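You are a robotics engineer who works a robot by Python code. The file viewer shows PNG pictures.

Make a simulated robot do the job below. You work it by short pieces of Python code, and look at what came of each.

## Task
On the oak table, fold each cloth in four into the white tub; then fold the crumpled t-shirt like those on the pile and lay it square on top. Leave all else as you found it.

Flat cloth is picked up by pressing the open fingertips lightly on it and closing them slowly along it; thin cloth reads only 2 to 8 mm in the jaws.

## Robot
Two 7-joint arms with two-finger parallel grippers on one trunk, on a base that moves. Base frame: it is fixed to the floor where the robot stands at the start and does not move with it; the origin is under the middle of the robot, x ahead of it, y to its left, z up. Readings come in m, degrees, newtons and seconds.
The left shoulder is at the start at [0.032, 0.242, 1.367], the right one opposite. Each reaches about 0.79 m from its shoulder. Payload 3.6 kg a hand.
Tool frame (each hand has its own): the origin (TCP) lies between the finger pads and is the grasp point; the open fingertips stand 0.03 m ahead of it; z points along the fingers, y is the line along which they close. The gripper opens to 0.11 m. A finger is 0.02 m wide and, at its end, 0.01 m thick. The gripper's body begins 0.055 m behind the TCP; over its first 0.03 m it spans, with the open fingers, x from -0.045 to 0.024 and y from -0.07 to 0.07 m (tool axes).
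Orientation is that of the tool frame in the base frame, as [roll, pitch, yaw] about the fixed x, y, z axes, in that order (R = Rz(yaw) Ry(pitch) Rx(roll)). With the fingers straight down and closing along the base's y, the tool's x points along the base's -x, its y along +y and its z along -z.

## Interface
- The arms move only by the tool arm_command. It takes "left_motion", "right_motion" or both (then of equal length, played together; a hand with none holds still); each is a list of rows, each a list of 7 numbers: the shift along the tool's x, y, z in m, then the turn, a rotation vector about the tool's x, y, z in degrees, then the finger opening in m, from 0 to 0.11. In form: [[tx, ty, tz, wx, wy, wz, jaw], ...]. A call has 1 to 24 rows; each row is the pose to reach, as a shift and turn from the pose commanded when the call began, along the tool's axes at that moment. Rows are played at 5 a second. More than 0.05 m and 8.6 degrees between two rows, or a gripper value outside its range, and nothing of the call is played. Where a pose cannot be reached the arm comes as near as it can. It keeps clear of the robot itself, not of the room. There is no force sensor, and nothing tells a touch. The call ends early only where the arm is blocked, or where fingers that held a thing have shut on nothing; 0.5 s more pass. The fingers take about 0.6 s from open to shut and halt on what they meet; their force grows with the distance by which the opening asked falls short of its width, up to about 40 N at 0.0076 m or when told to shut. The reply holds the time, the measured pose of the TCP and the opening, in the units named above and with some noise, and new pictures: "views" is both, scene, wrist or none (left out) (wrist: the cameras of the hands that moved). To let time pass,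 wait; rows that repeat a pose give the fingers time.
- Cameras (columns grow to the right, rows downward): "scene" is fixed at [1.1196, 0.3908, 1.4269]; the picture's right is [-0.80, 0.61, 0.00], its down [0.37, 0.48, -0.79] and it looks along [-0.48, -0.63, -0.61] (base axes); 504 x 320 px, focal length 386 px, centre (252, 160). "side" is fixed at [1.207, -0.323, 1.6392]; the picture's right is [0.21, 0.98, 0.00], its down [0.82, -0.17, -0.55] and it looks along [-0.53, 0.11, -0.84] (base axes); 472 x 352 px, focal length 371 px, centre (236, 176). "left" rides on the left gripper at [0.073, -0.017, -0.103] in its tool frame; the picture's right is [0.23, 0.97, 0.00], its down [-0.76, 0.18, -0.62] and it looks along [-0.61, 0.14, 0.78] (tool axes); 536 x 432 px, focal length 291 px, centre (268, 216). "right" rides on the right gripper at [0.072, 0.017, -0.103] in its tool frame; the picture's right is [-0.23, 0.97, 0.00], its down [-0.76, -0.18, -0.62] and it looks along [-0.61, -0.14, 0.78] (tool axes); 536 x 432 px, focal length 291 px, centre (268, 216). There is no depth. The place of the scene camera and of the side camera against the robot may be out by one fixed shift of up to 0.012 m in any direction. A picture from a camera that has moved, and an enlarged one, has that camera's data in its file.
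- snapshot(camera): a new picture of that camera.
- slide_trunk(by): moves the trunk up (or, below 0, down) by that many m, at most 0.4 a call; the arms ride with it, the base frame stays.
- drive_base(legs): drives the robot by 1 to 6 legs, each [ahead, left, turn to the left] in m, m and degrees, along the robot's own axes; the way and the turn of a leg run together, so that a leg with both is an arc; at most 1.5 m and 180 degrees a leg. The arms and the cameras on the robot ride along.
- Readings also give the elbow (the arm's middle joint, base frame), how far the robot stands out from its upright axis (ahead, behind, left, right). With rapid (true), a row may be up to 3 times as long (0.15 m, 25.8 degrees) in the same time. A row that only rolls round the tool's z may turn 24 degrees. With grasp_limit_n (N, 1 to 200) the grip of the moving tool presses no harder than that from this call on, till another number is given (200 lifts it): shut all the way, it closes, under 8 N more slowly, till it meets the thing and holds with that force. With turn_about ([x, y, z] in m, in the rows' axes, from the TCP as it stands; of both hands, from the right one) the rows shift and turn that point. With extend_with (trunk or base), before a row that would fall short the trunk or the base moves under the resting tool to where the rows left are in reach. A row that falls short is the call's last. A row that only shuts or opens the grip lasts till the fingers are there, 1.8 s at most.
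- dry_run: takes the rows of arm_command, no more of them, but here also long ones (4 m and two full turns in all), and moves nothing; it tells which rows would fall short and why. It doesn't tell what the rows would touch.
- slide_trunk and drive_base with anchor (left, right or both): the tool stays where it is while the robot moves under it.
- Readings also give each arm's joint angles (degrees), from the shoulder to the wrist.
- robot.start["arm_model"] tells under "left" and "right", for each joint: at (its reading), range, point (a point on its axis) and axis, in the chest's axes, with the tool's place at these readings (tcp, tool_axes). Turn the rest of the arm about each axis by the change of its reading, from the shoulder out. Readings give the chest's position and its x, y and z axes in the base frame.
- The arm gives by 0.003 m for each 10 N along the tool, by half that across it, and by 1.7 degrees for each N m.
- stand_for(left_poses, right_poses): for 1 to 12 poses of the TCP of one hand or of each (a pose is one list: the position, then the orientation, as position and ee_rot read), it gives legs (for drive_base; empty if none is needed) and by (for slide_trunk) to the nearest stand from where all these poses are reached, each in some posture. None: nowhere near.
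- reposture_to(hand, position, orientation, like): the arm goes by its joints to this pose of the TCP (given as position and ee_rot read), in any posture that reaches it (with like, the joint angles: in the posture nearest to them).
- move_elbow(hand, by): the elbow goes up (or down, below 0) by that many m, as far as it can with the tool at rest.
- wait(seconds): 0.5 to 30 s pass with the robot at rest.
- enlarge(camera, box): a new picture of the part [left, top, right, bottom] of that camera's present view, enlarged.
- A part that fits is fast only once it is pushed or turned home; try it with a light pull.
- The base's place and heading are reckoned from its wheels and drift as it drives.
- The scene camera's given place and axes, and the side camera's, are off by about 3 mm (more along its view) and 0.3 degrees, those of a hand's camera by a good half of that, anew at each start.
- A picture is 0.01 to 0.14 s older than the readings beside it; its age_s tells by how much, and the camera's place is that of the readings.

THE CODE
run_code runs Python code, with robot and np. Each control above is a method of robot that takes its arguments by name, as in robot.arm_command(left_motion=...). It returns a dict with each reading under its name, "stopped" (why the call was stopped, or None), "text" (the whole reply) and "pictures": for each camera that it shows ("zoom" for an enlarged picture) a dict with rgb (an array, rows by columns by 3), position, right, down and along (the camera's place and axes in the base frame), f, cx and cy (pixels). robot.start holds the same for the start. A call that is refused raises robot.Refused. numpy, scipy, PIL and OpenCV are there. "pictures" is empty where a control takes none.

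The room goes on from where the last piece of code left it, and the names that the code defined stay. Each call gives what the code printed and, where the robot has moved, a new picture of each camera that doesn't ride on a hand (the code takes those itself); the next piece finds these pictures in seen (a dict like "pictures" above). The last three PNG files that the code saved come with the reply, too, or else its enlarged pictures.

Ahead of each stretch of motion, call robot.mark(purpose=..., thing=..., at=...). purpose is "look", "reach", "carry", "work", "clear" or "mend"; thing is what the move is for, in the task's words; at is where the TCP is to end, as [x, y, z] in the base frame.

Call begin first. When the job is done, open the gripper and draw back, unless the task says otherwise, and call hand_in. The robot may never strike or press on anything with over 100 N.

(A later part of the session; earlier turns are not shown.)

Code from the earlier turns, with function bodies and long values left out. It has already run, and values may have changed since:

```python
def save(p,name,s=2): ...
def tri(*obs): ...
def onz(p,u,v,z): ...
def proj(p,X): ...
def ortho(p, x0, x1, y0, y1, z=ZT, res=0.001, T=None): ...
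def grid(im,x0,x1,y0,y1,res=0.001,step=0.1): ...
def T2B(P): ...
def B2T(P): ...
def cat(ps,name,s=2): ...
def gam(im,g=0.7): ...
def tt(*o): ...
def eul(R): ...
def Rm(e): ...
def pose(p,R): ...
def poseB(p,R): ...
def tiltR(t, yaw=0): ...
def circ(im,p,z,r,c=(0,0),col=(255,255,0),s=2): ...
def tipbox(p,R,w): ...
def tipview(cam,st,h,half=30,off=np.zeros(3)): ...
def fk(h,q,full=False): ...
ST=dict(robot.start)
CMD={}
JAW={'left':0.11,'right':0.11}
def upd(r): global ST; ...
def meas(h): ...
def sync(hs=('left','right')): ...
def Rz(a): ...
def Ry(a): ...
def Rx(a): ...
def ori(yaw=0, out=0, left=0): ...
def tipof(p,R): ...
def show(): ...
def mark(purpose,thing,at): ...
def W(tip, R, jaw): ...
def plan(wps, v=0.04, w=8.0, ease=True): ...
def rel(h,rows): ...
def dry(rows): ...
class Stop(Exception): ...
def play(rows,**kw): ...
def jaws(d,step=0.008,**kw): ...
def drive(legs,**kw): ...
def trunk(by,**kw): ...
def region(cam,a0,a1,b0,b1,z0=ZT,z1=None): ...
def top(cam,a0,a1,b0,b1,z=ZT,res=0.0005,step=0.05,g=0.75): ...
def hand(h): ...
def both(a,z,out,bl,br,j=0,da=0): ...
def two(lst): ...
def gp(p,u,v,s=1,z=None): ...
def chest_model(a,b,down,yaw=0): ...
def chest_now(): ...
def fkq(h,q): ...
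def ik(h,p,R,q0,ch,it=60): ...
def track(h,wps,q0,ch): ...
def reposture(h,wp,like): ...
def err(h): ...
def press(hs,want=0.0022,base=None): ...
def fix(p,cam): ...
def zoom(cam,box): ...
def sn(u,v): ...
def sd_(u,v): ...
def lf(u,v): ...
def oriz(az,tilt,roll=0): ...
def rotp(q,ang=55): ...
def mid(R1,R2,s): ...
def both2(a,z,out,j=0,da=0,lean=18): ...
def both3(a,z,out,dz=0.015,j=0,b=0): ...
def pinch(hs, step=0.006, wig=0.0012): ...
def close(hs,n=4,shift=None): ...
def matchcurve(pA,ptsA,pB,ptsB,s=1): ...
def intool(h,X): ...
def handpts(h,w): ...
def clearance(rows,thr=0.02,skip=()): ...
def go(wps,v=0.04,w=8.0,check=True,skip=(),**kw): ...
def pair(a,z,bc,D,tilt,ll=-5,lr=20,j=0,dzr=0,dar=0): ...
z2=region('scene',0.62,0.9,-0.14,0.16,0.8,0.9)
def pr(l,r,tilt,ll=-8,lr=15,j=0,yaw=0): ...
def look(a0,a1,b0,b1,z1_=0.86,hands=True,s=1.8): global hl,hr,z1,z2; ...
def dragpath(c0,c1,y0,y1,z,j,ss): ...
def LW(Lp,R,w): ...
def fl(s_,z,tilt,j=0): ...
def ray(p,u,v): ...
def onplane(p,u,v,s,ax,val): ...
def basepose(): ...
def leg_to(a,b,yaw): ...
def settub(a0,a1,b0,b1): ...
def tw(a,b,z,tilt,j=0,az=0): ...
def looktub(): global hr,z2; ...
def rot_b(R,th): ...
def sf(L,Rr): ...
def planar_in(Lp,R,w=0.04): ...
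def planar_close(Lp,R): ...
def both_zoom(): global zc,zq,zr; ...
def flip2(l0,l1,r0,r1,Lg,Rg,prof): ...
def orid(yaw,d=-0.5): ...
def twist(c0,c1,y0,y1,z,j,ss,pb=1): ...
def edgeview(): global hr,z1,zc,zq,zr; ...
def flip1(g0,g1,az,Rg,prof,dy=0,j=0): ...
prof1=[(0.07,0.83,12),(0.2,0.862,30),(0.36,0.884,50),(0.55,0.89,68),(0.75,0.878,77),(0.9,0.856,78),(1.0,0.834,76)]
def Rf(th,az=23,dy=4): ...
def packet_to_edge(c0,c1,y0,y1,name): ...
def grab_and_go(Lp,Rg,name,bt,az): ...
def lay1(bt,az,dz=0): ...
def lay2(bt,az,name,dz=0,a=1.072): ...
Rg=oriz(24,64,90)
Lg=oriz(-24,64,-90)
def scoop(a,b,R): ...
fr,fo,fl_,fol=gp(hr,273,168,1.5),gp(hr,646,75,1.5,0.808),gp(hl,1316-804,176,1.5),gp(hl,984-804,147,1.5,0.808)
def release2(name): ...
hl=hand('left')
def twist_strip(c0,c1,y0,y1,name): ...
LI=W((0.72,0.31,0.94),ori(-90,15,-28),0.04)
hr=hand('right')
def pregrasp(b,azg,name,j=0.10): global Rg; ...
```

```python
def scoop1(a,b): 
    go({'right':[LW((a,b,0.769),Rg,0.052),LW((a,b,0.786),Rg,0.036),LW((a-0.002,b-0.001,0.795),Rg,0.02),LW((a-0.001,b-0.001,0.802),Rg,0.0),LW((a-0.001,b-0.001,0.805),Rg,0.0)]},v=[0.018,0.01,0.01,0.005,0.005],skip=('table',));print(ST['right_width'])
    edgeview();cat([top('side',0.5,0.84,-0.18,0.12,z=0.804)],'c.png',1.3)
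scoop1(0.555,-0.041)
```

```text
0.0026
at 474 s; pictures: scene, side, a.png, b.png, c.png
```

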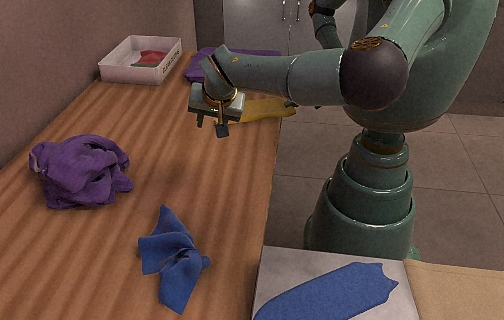

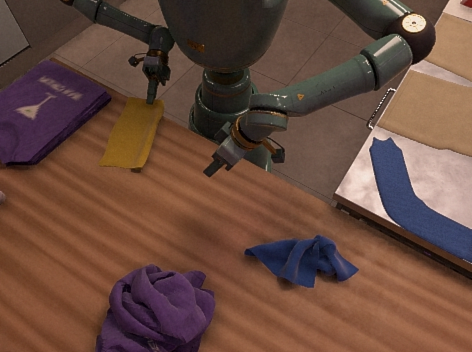

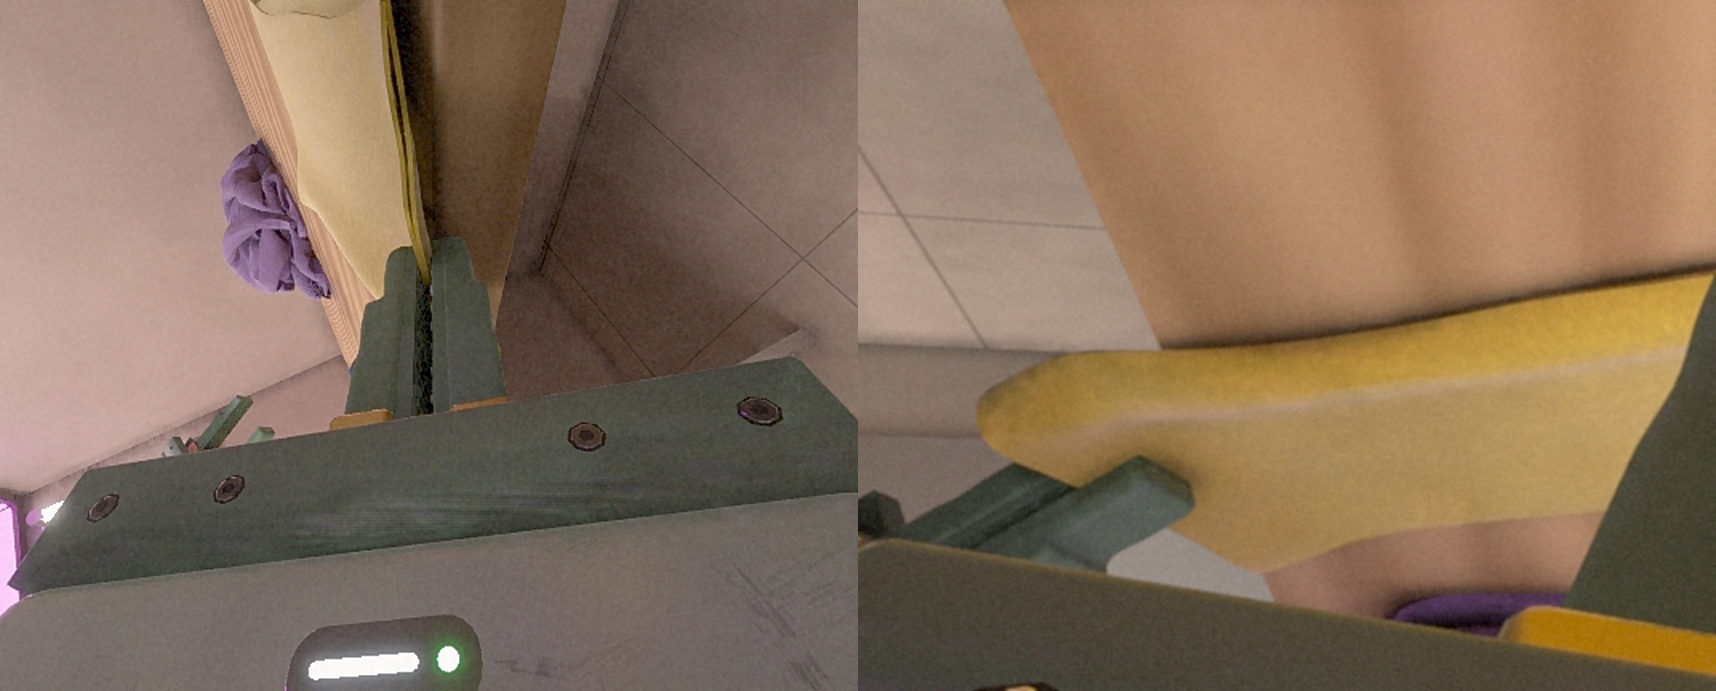

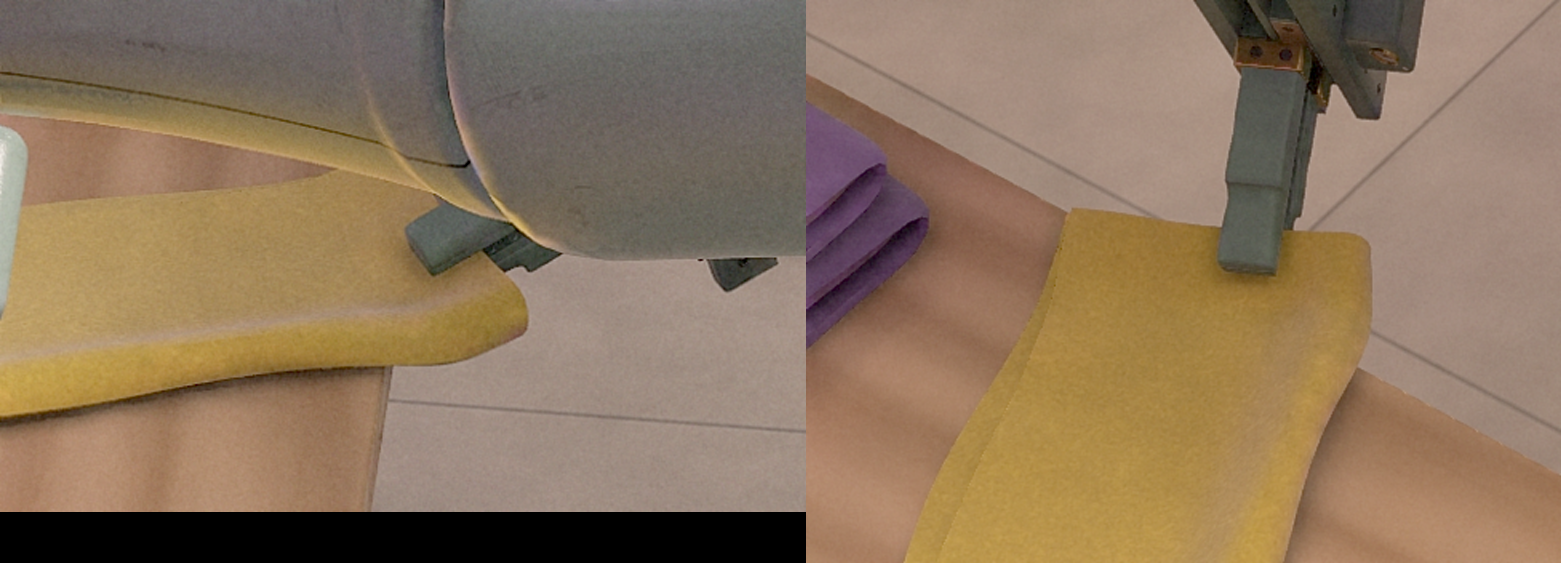

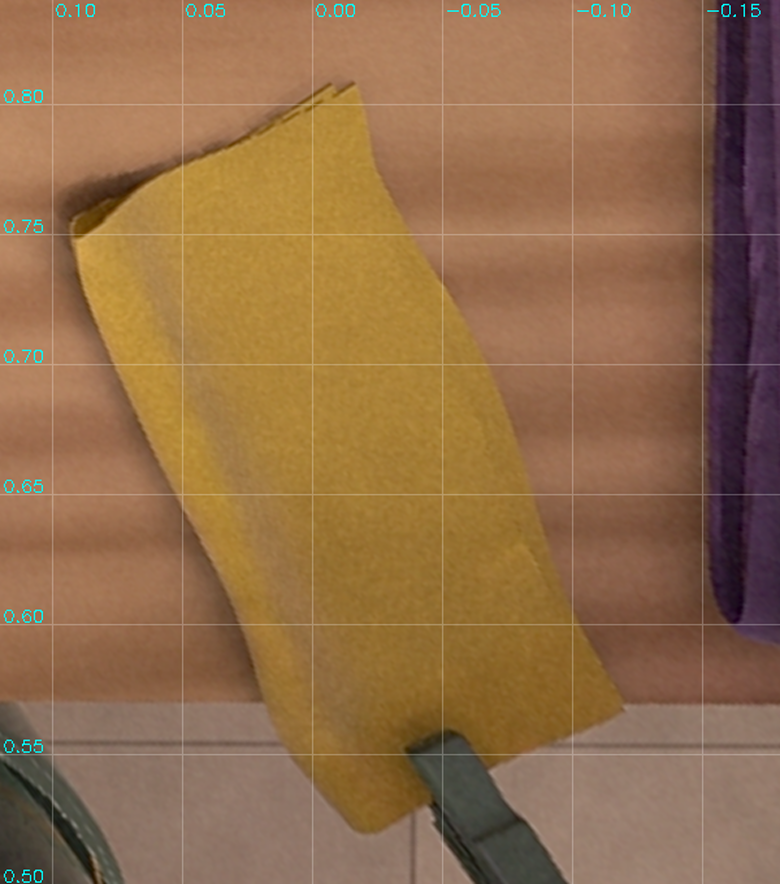

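```python
mark('work','yellow cloth: second fold',(0.76,0.047,0.86))
go({'right':flip1((0.554,-0.042),(0.748,0.043),23.5,Rg,prof1,4)},v=0.018,w=7,skip=('table',))
look(0.6,0.85,-0.10,0.12,0.87)
cat([top('side',0.6,0.84,-0.12,0.12,z=0.808),top(hr,0.6,0.84,-0.12,0.12,z=0.808)],'c.png',1.3)
```

```text
at 478 s; pictures: scene, side, a.png, b.png, c.png
```

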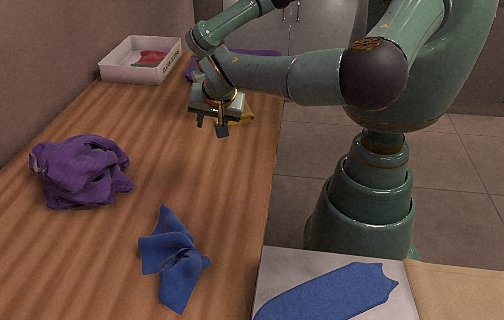

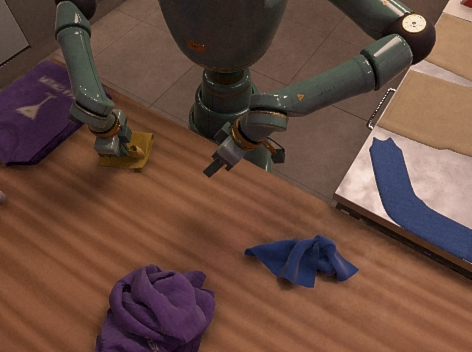

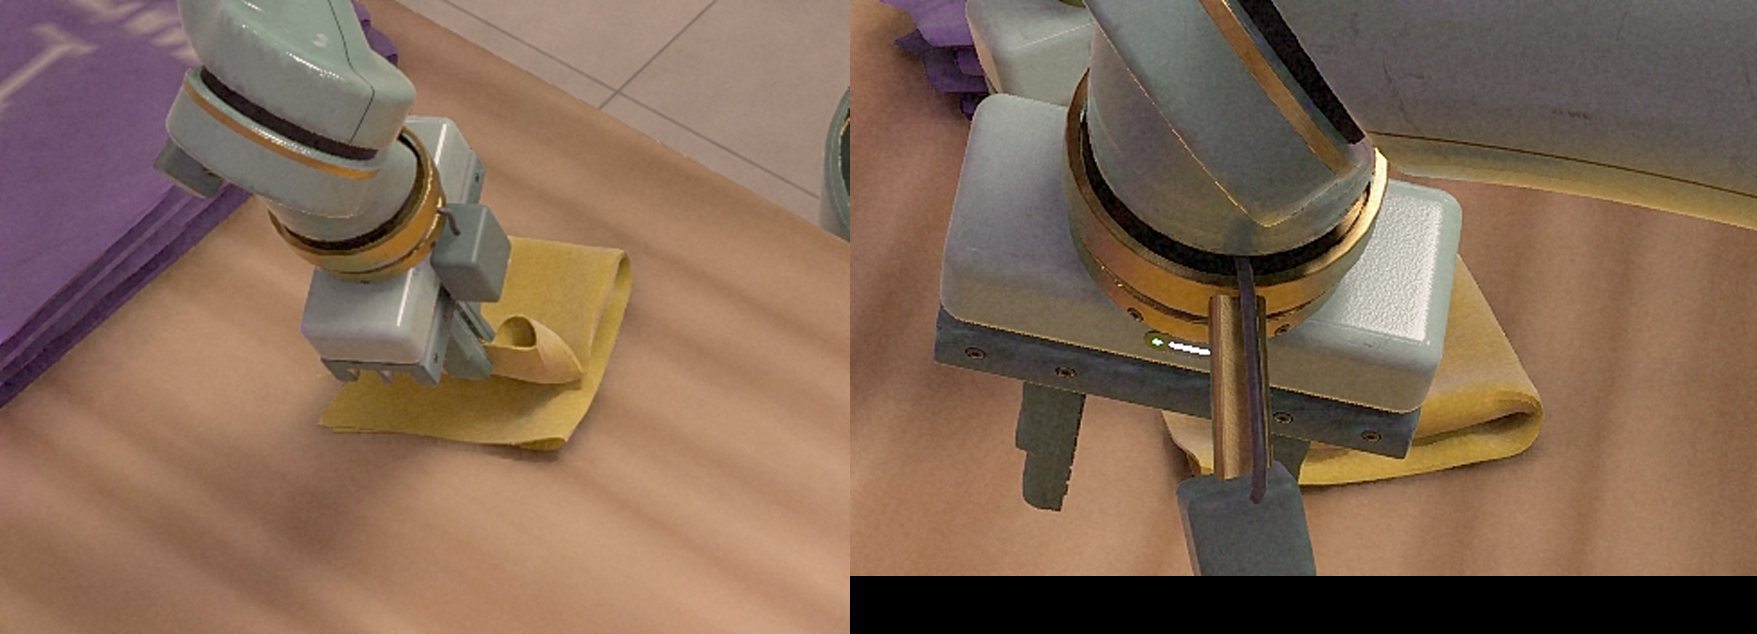

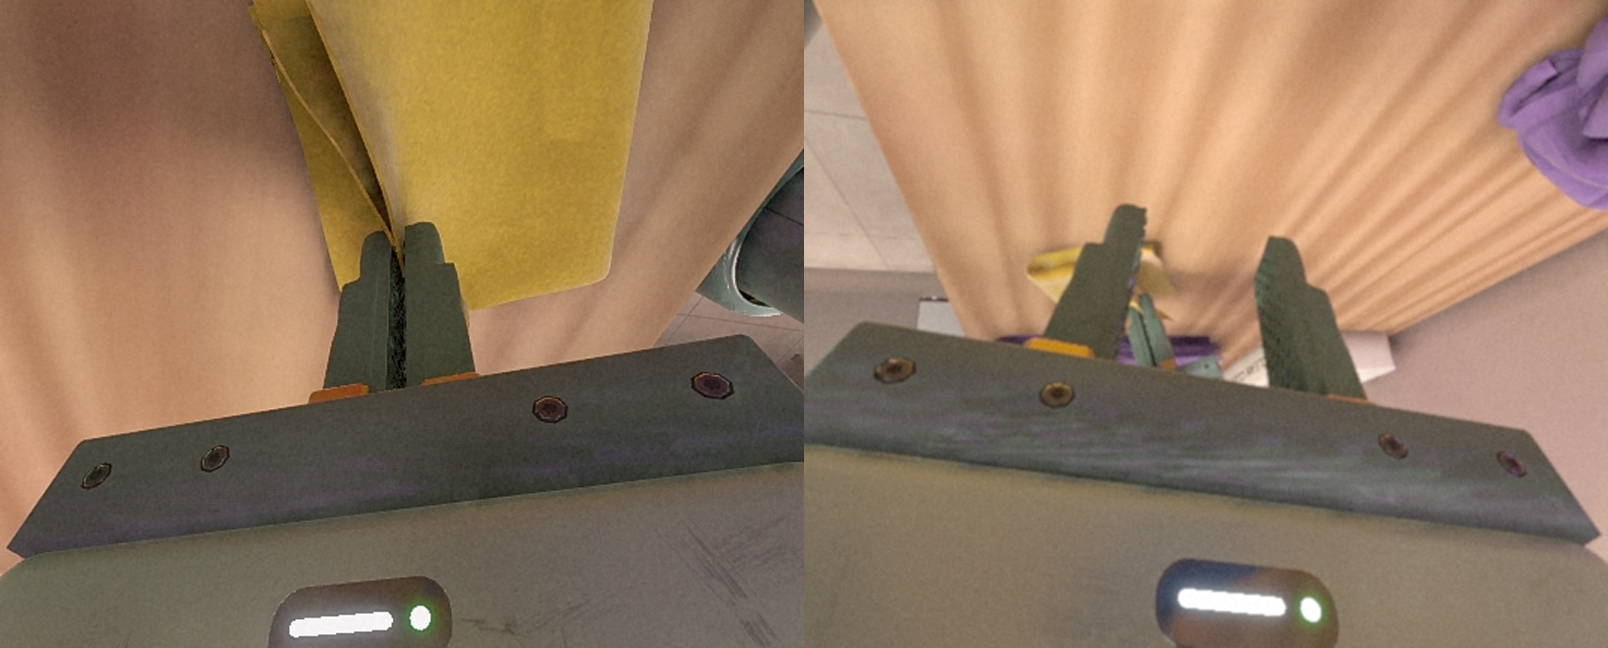

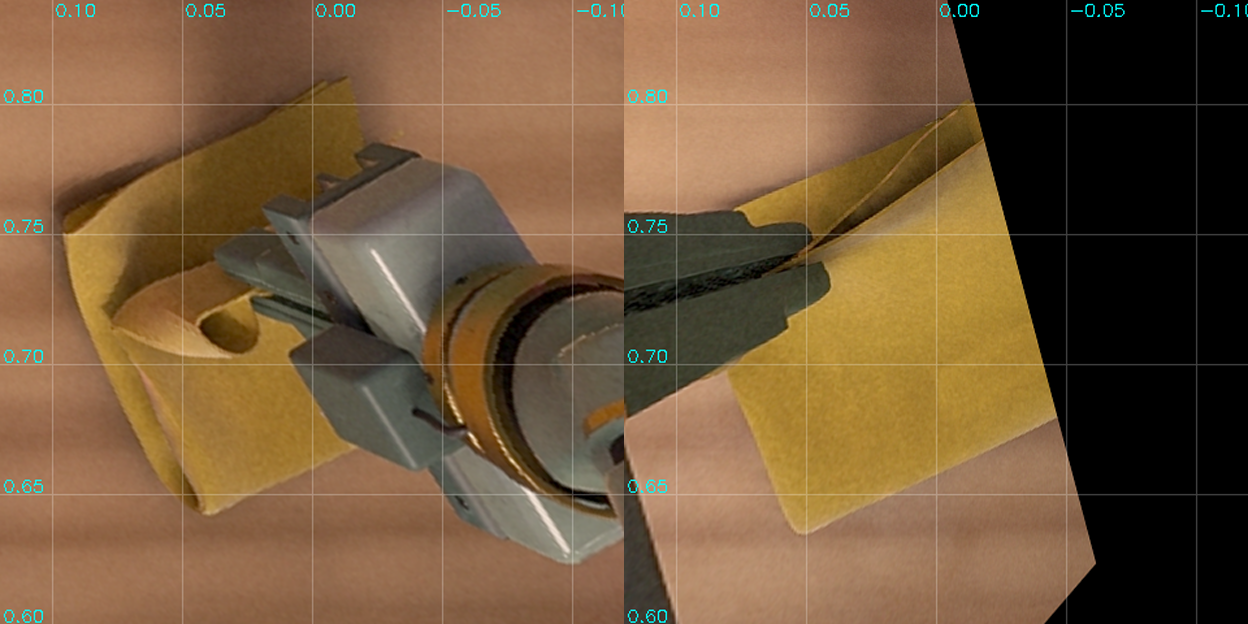

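```python
def release1(az,name,fw=0.003):
    t=tipof(*CMD['right']);d=np.array([np.cos(np.radians(az)),np.sin(np.radians(az)),0]);P=lambda s_,z:np.r_[(t+d*s_)[:2],z]
    mark('clear',name,P(0.03,0.89))
    go({'right':[W(P(fw,0.830),Rf(74,az),0.012),W(P(fw+0.015,0.830),Rf(70,az),0.032),W(P(fw+0.033,0.832),Rf(65,az),0.042),W(P(0.035,0.865),Rf(63,az),0.046)]},v=0.012,w=5)
    look(0.6,0.85,-0.10,0.12,0.87,hands=False)
    cat([top('side',0.6,0.84,-0.12,0.12,z=0.81),top(hand('right'),0.6,0.84,-0.12,0.12,z=0.81)],'c.png',1.3)
release1(23.5,'yellow cloth',0.006)
```

```text
at 480 s; pictures: scene, side, a.png, c.png
```

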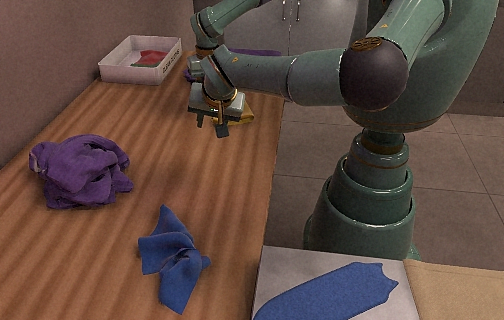

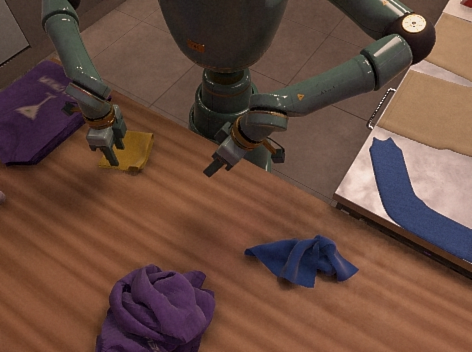

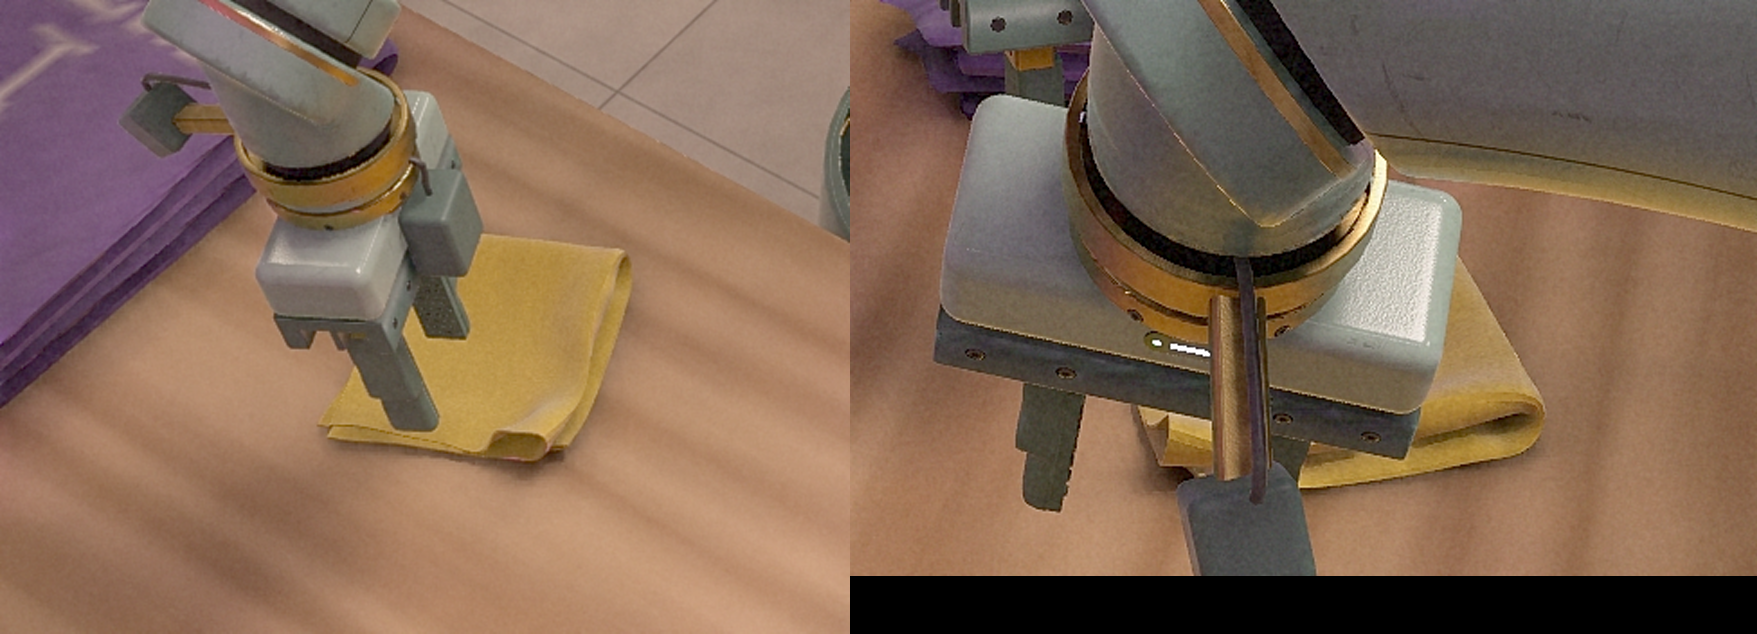

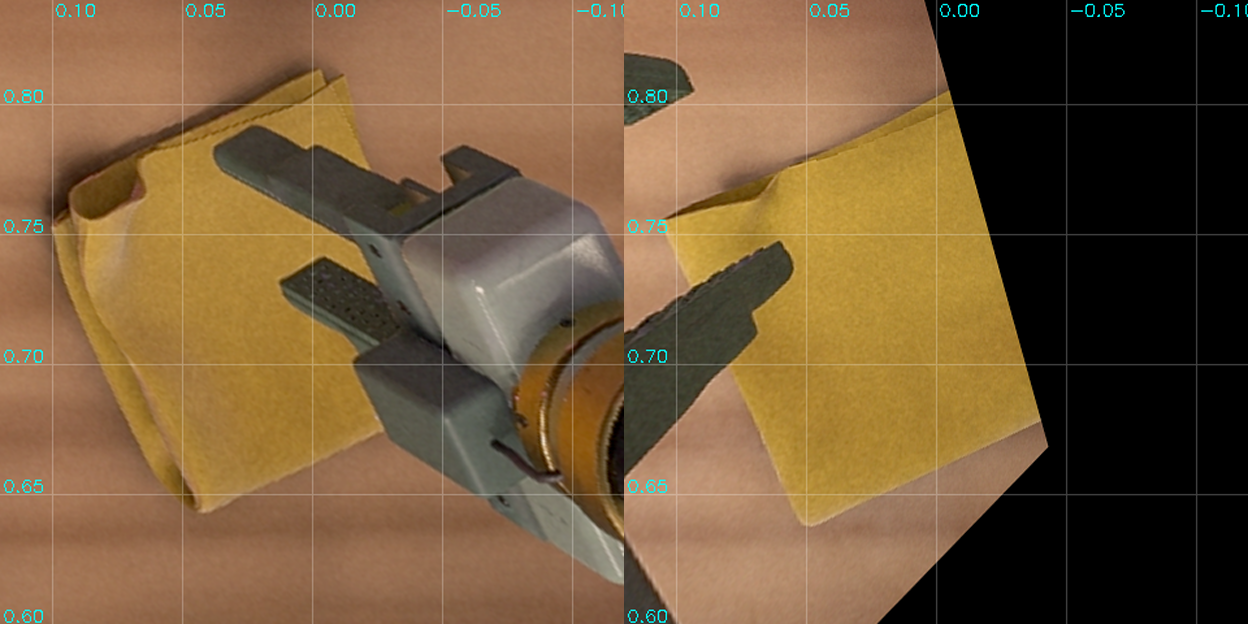

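```python
packet_to_edge(np.array([0.735,0.025]),np.array([0.607,-0.030]),115,110,'yellow cloth')
Rg=oriz(26,64,90)
wr=[W((0.606,-0.031,0.835),ori(110,4),0.05),W((0.58,-0.055,0.856),oriz(26,38,88),0.052),W((0.515,-0.082,0.842),oriz(26,59,90),0.056),LW((0.505,-0.083,0.772),Rg,0.058)]
mark('reach','yellow cloth: fold of the packet',(0.535,-0.065,0.815))
go({'right':wr},v=0.03,skip=('table',))
edgeview();cat([top('side',0.5,0.72,-0.16,0.06,z=0.81)],'c.png',1.3)
```

```text
[-0.0008  0.0006  0.0012]
press {'right': (np.float64(0.7995), np.float64(1.2))}
[0.0004 0.001  0.0015]
at 487 s; pictures: scene, side, a.png, b.png, c.png
```

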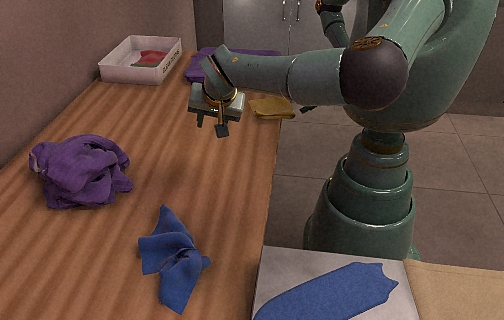

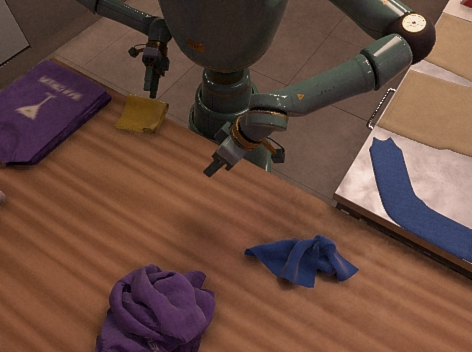

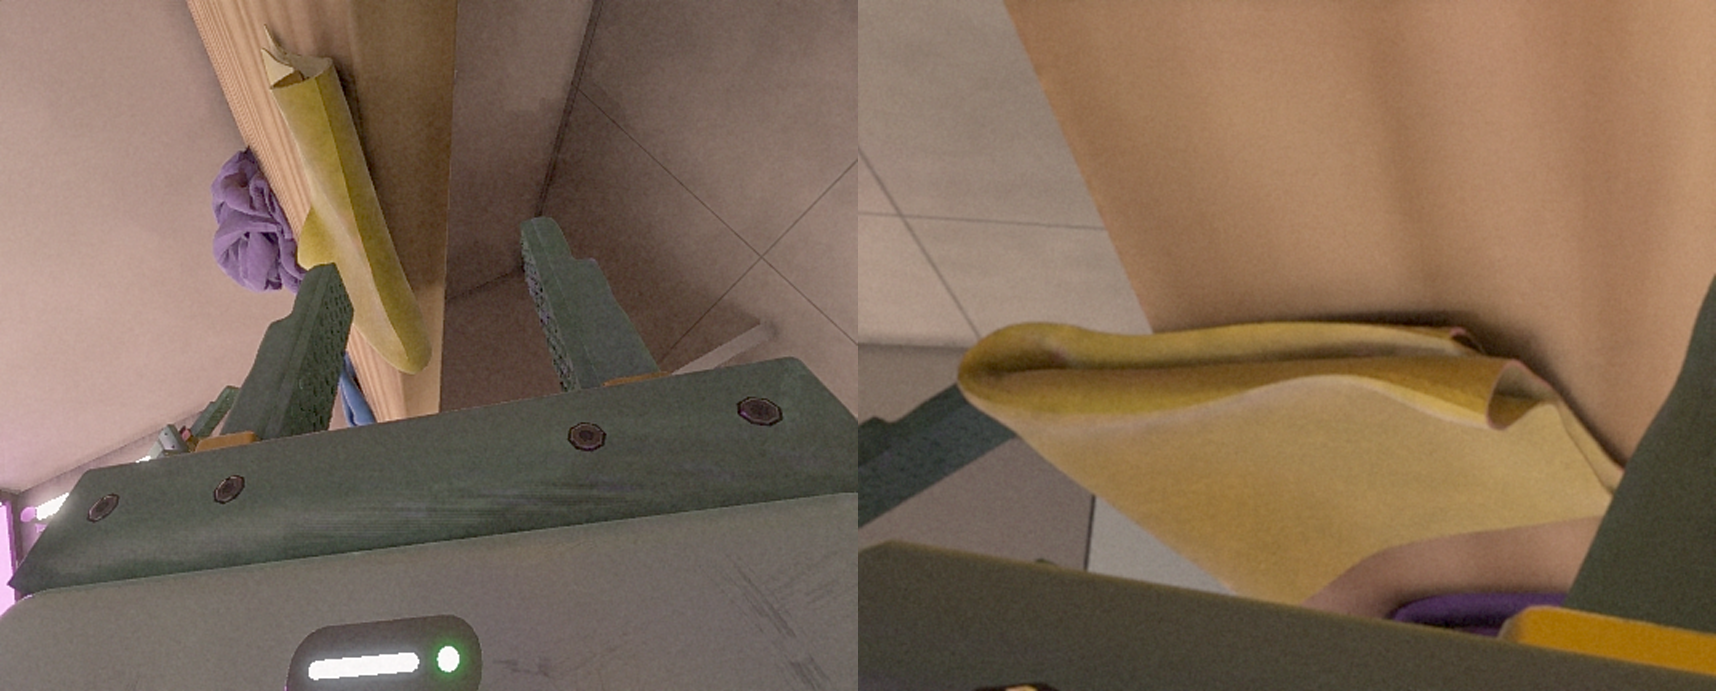

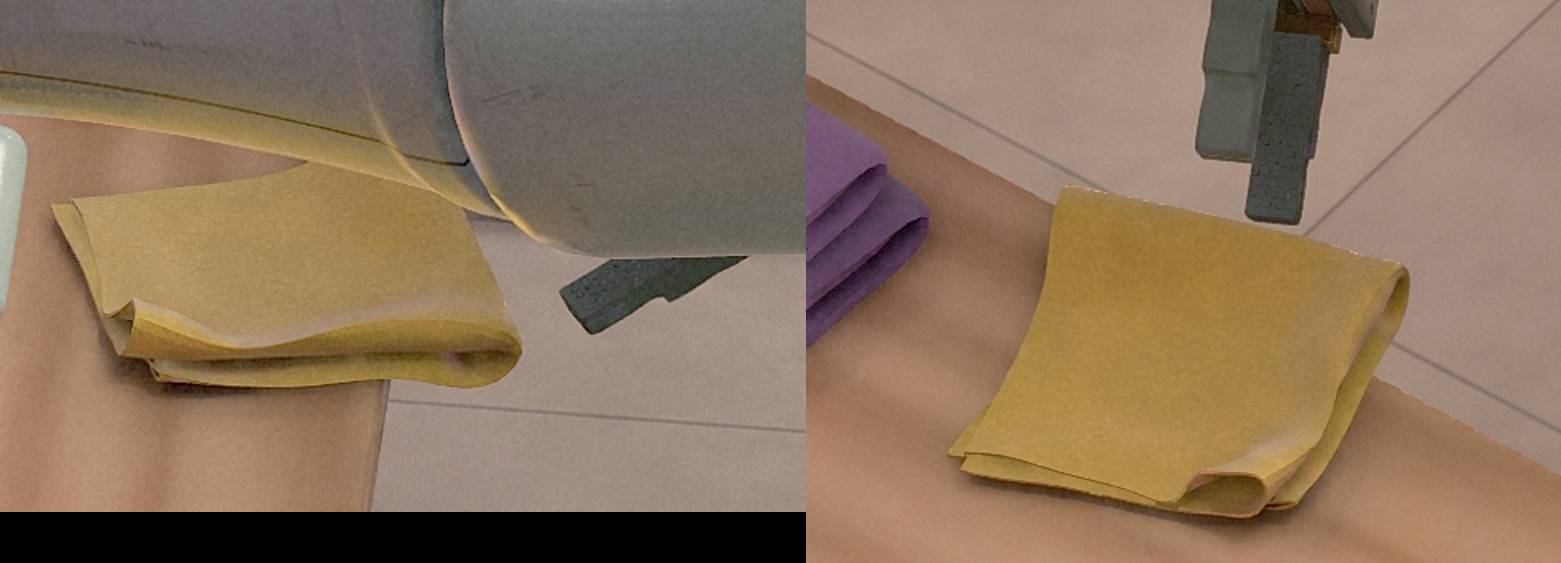

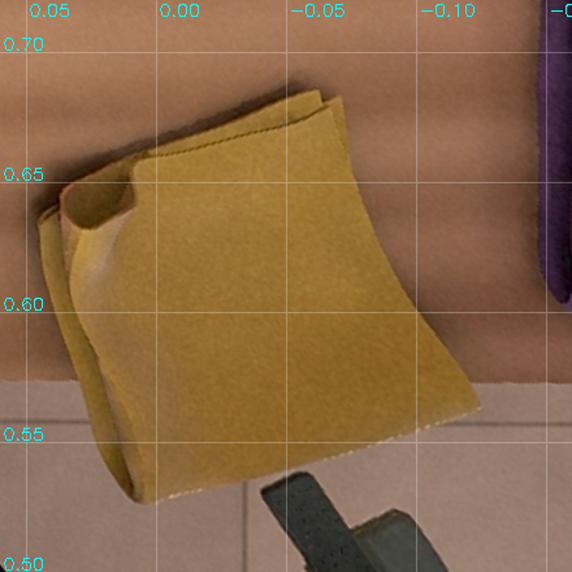

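```python
grab_and_go((0.555,-0.048),Rg,'yellow cloth',-0.345,7)
drive([leg_to(0.335,-0.05,20)]);JAW['right']=0.0
go({'right':[tw(1.15,-0.34,0.995,34,az=7)]},v=0.04);show()
looktub();hl=hand('left');z1=region('side',0.6,0.9,0.4,0.75)
cat([gam(hl['rgb'],0.7),gam(z1['rgb'],0.7)],'b.png',1.5)
```

```text
w 0.004
w 0.004
left tip [0.6702 0.3697 0.9401] err mm [-0.9  0.5  0.2] z [ 0.4  -0.33 -0.85] w 0.0399 q [ 83.  73. -95. 111. 108. -54. -40.] elb [0.31 0.51 1.21]
right tip [ 1.1484 -0.3402  0.9951] err mm [-1.8 -0.3 -0.1] z [ 0.56  0.07 -0.82] w 0.004 q [ 79.  55. -71.  54.  90. -64. -60.] elb [ 0.74 -0.42  1.19]
base [ 0.3367 -0.0508] 20.7 chest [ 0.3709 -0.0388  1.2389] pitch 6.0 trunk [-0.352, 0.411] t 496.6
at 498 s; pictures: scene, side, a.png, b.png
```

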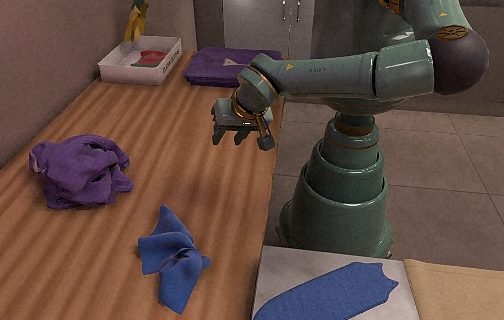

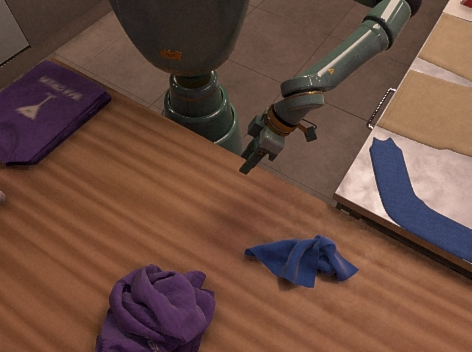

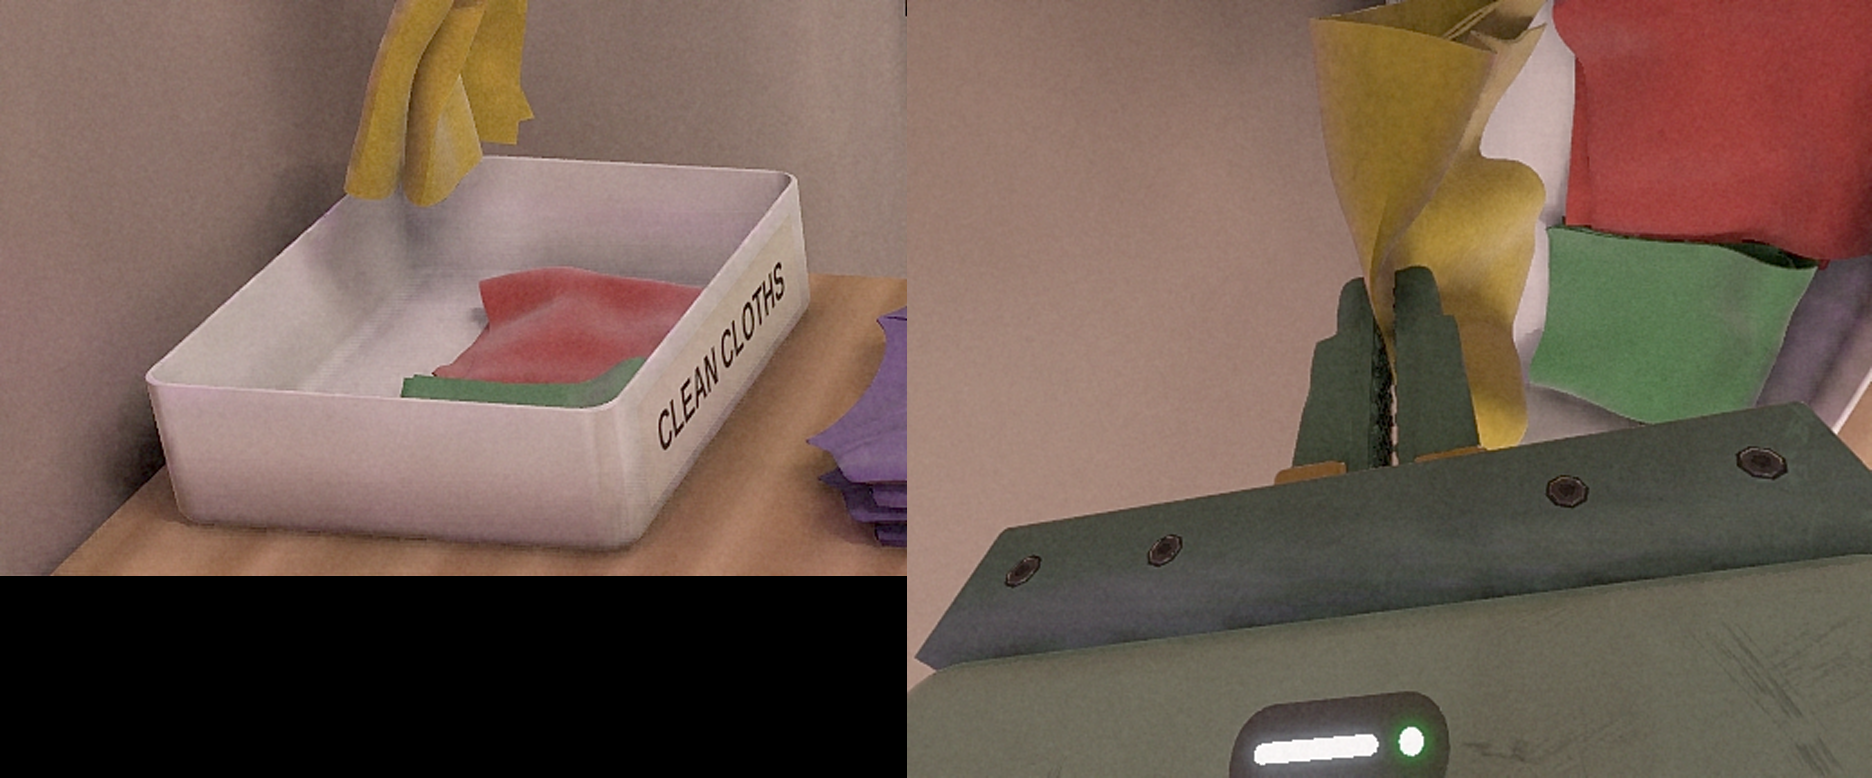

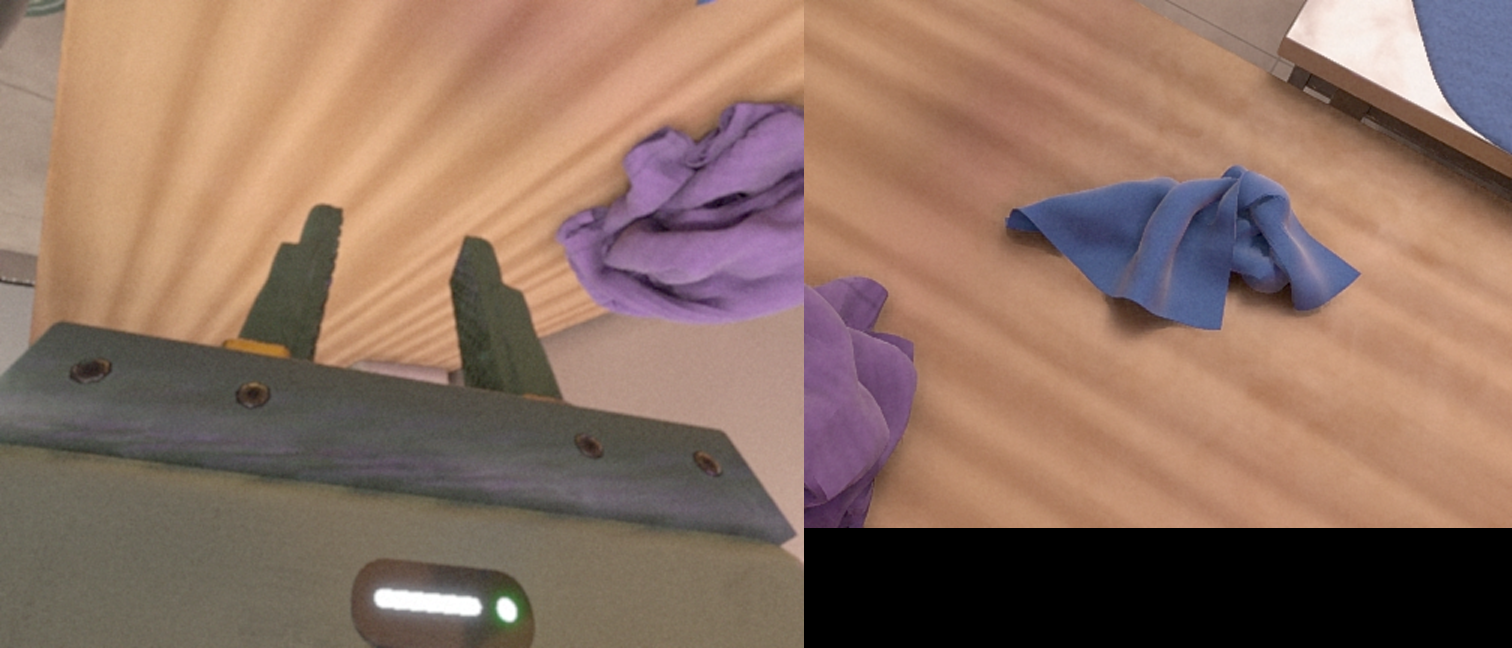

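```python
print('red far-left',gp(hr,1565-907,220,1.8,0.81),'red far edge',gp(hr,1575-907,70,1.8,0.812),'green far-right',gp(hr,1549-907,228,1.8,0.81),'green near-right',gp(hr,1815-907,266,1.8,0.815))
print('yellow low right',tt((z2,533/1.8,118/1.8),(hr,(1545-907)/1.8,28/1.8)),'low left',tt((z2,480/1.8,155/1.8),(hr,(1543-907)/1.8,185/1.8)))
```

```text
red far-left [ 1.1587 -0.2801  0.81  ] red far edge [ 1.1607 -0.3564  0.812 ] green far-right [ 1.1677 -0.2738  0.81  ] green near-right [ 1.0392 -0.2776  0.815 ]
yellow low right (array([ 1.1362, -0.392 ,  0.906 ]), array([0.0048, 0.0048])) low left (array([ 1.1394, -0.34  ,  0.9038]), array([0.0002, 0.0002]))
at 498 s; pictures: none, as the robot has not moved
```

```python
settub(1.016,1.228,-0.428,-0.142)
bt=-0.337
lay1(bt,6,0.013);looktub()
```

```text
at 501 s; pictures: scene, side, a.png
```

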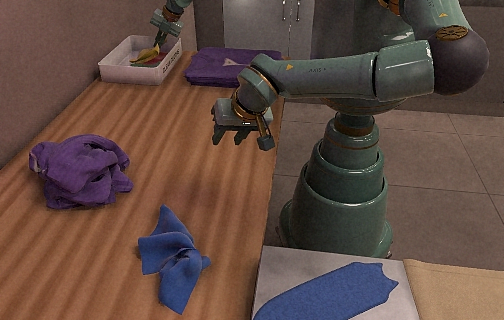

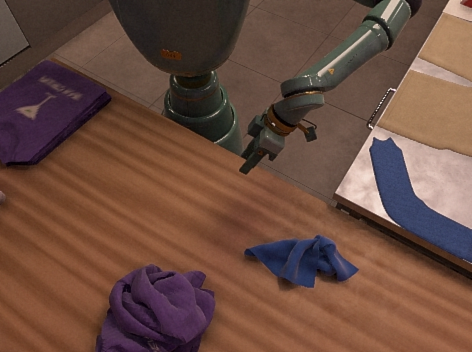

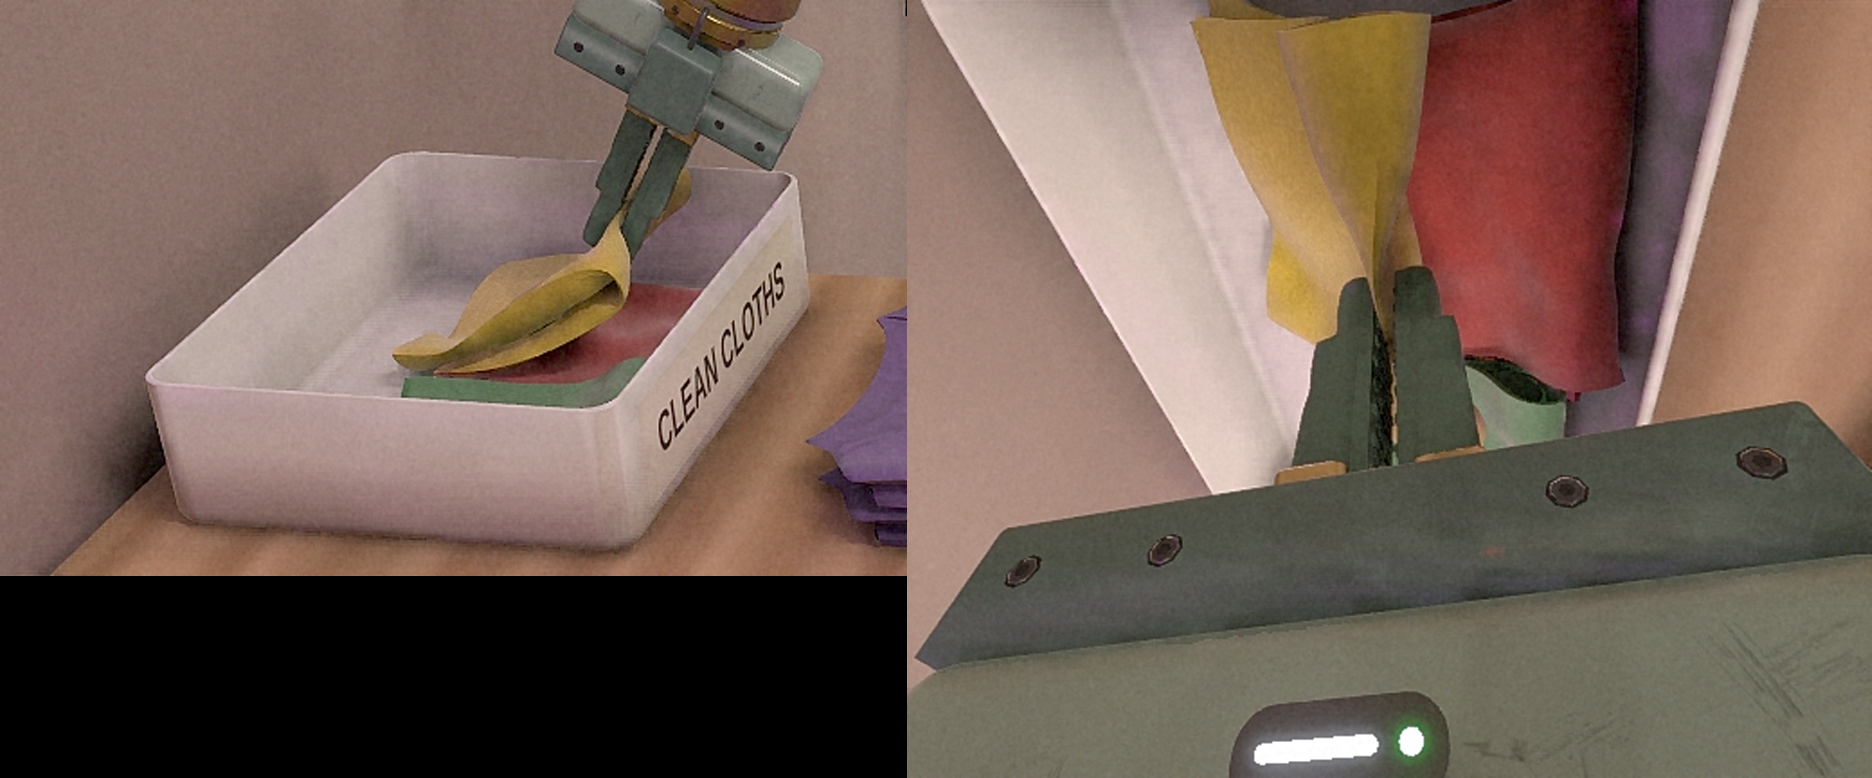

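```python
lay2(bt,6,'yellow cloth',0.013,a=1.074);looktub()
cat([top(hr,0.99,1.25,-0.45,-0.2,z=0.825)],'c.png',1.3)
zb1=region('side',0.64,0.84,0.44,0.72,0.8,0.85);zb2=region('scene',0.64,0.84,0.44,0.72,0.8,0.85)
cat([gam(zb1['rgb'],0.6),gam(zb2['rgb'],0.6)],'b.png',1.9)
```

```text
at 503 s; pictures: scene, side, a.png, c.png, b.png
```

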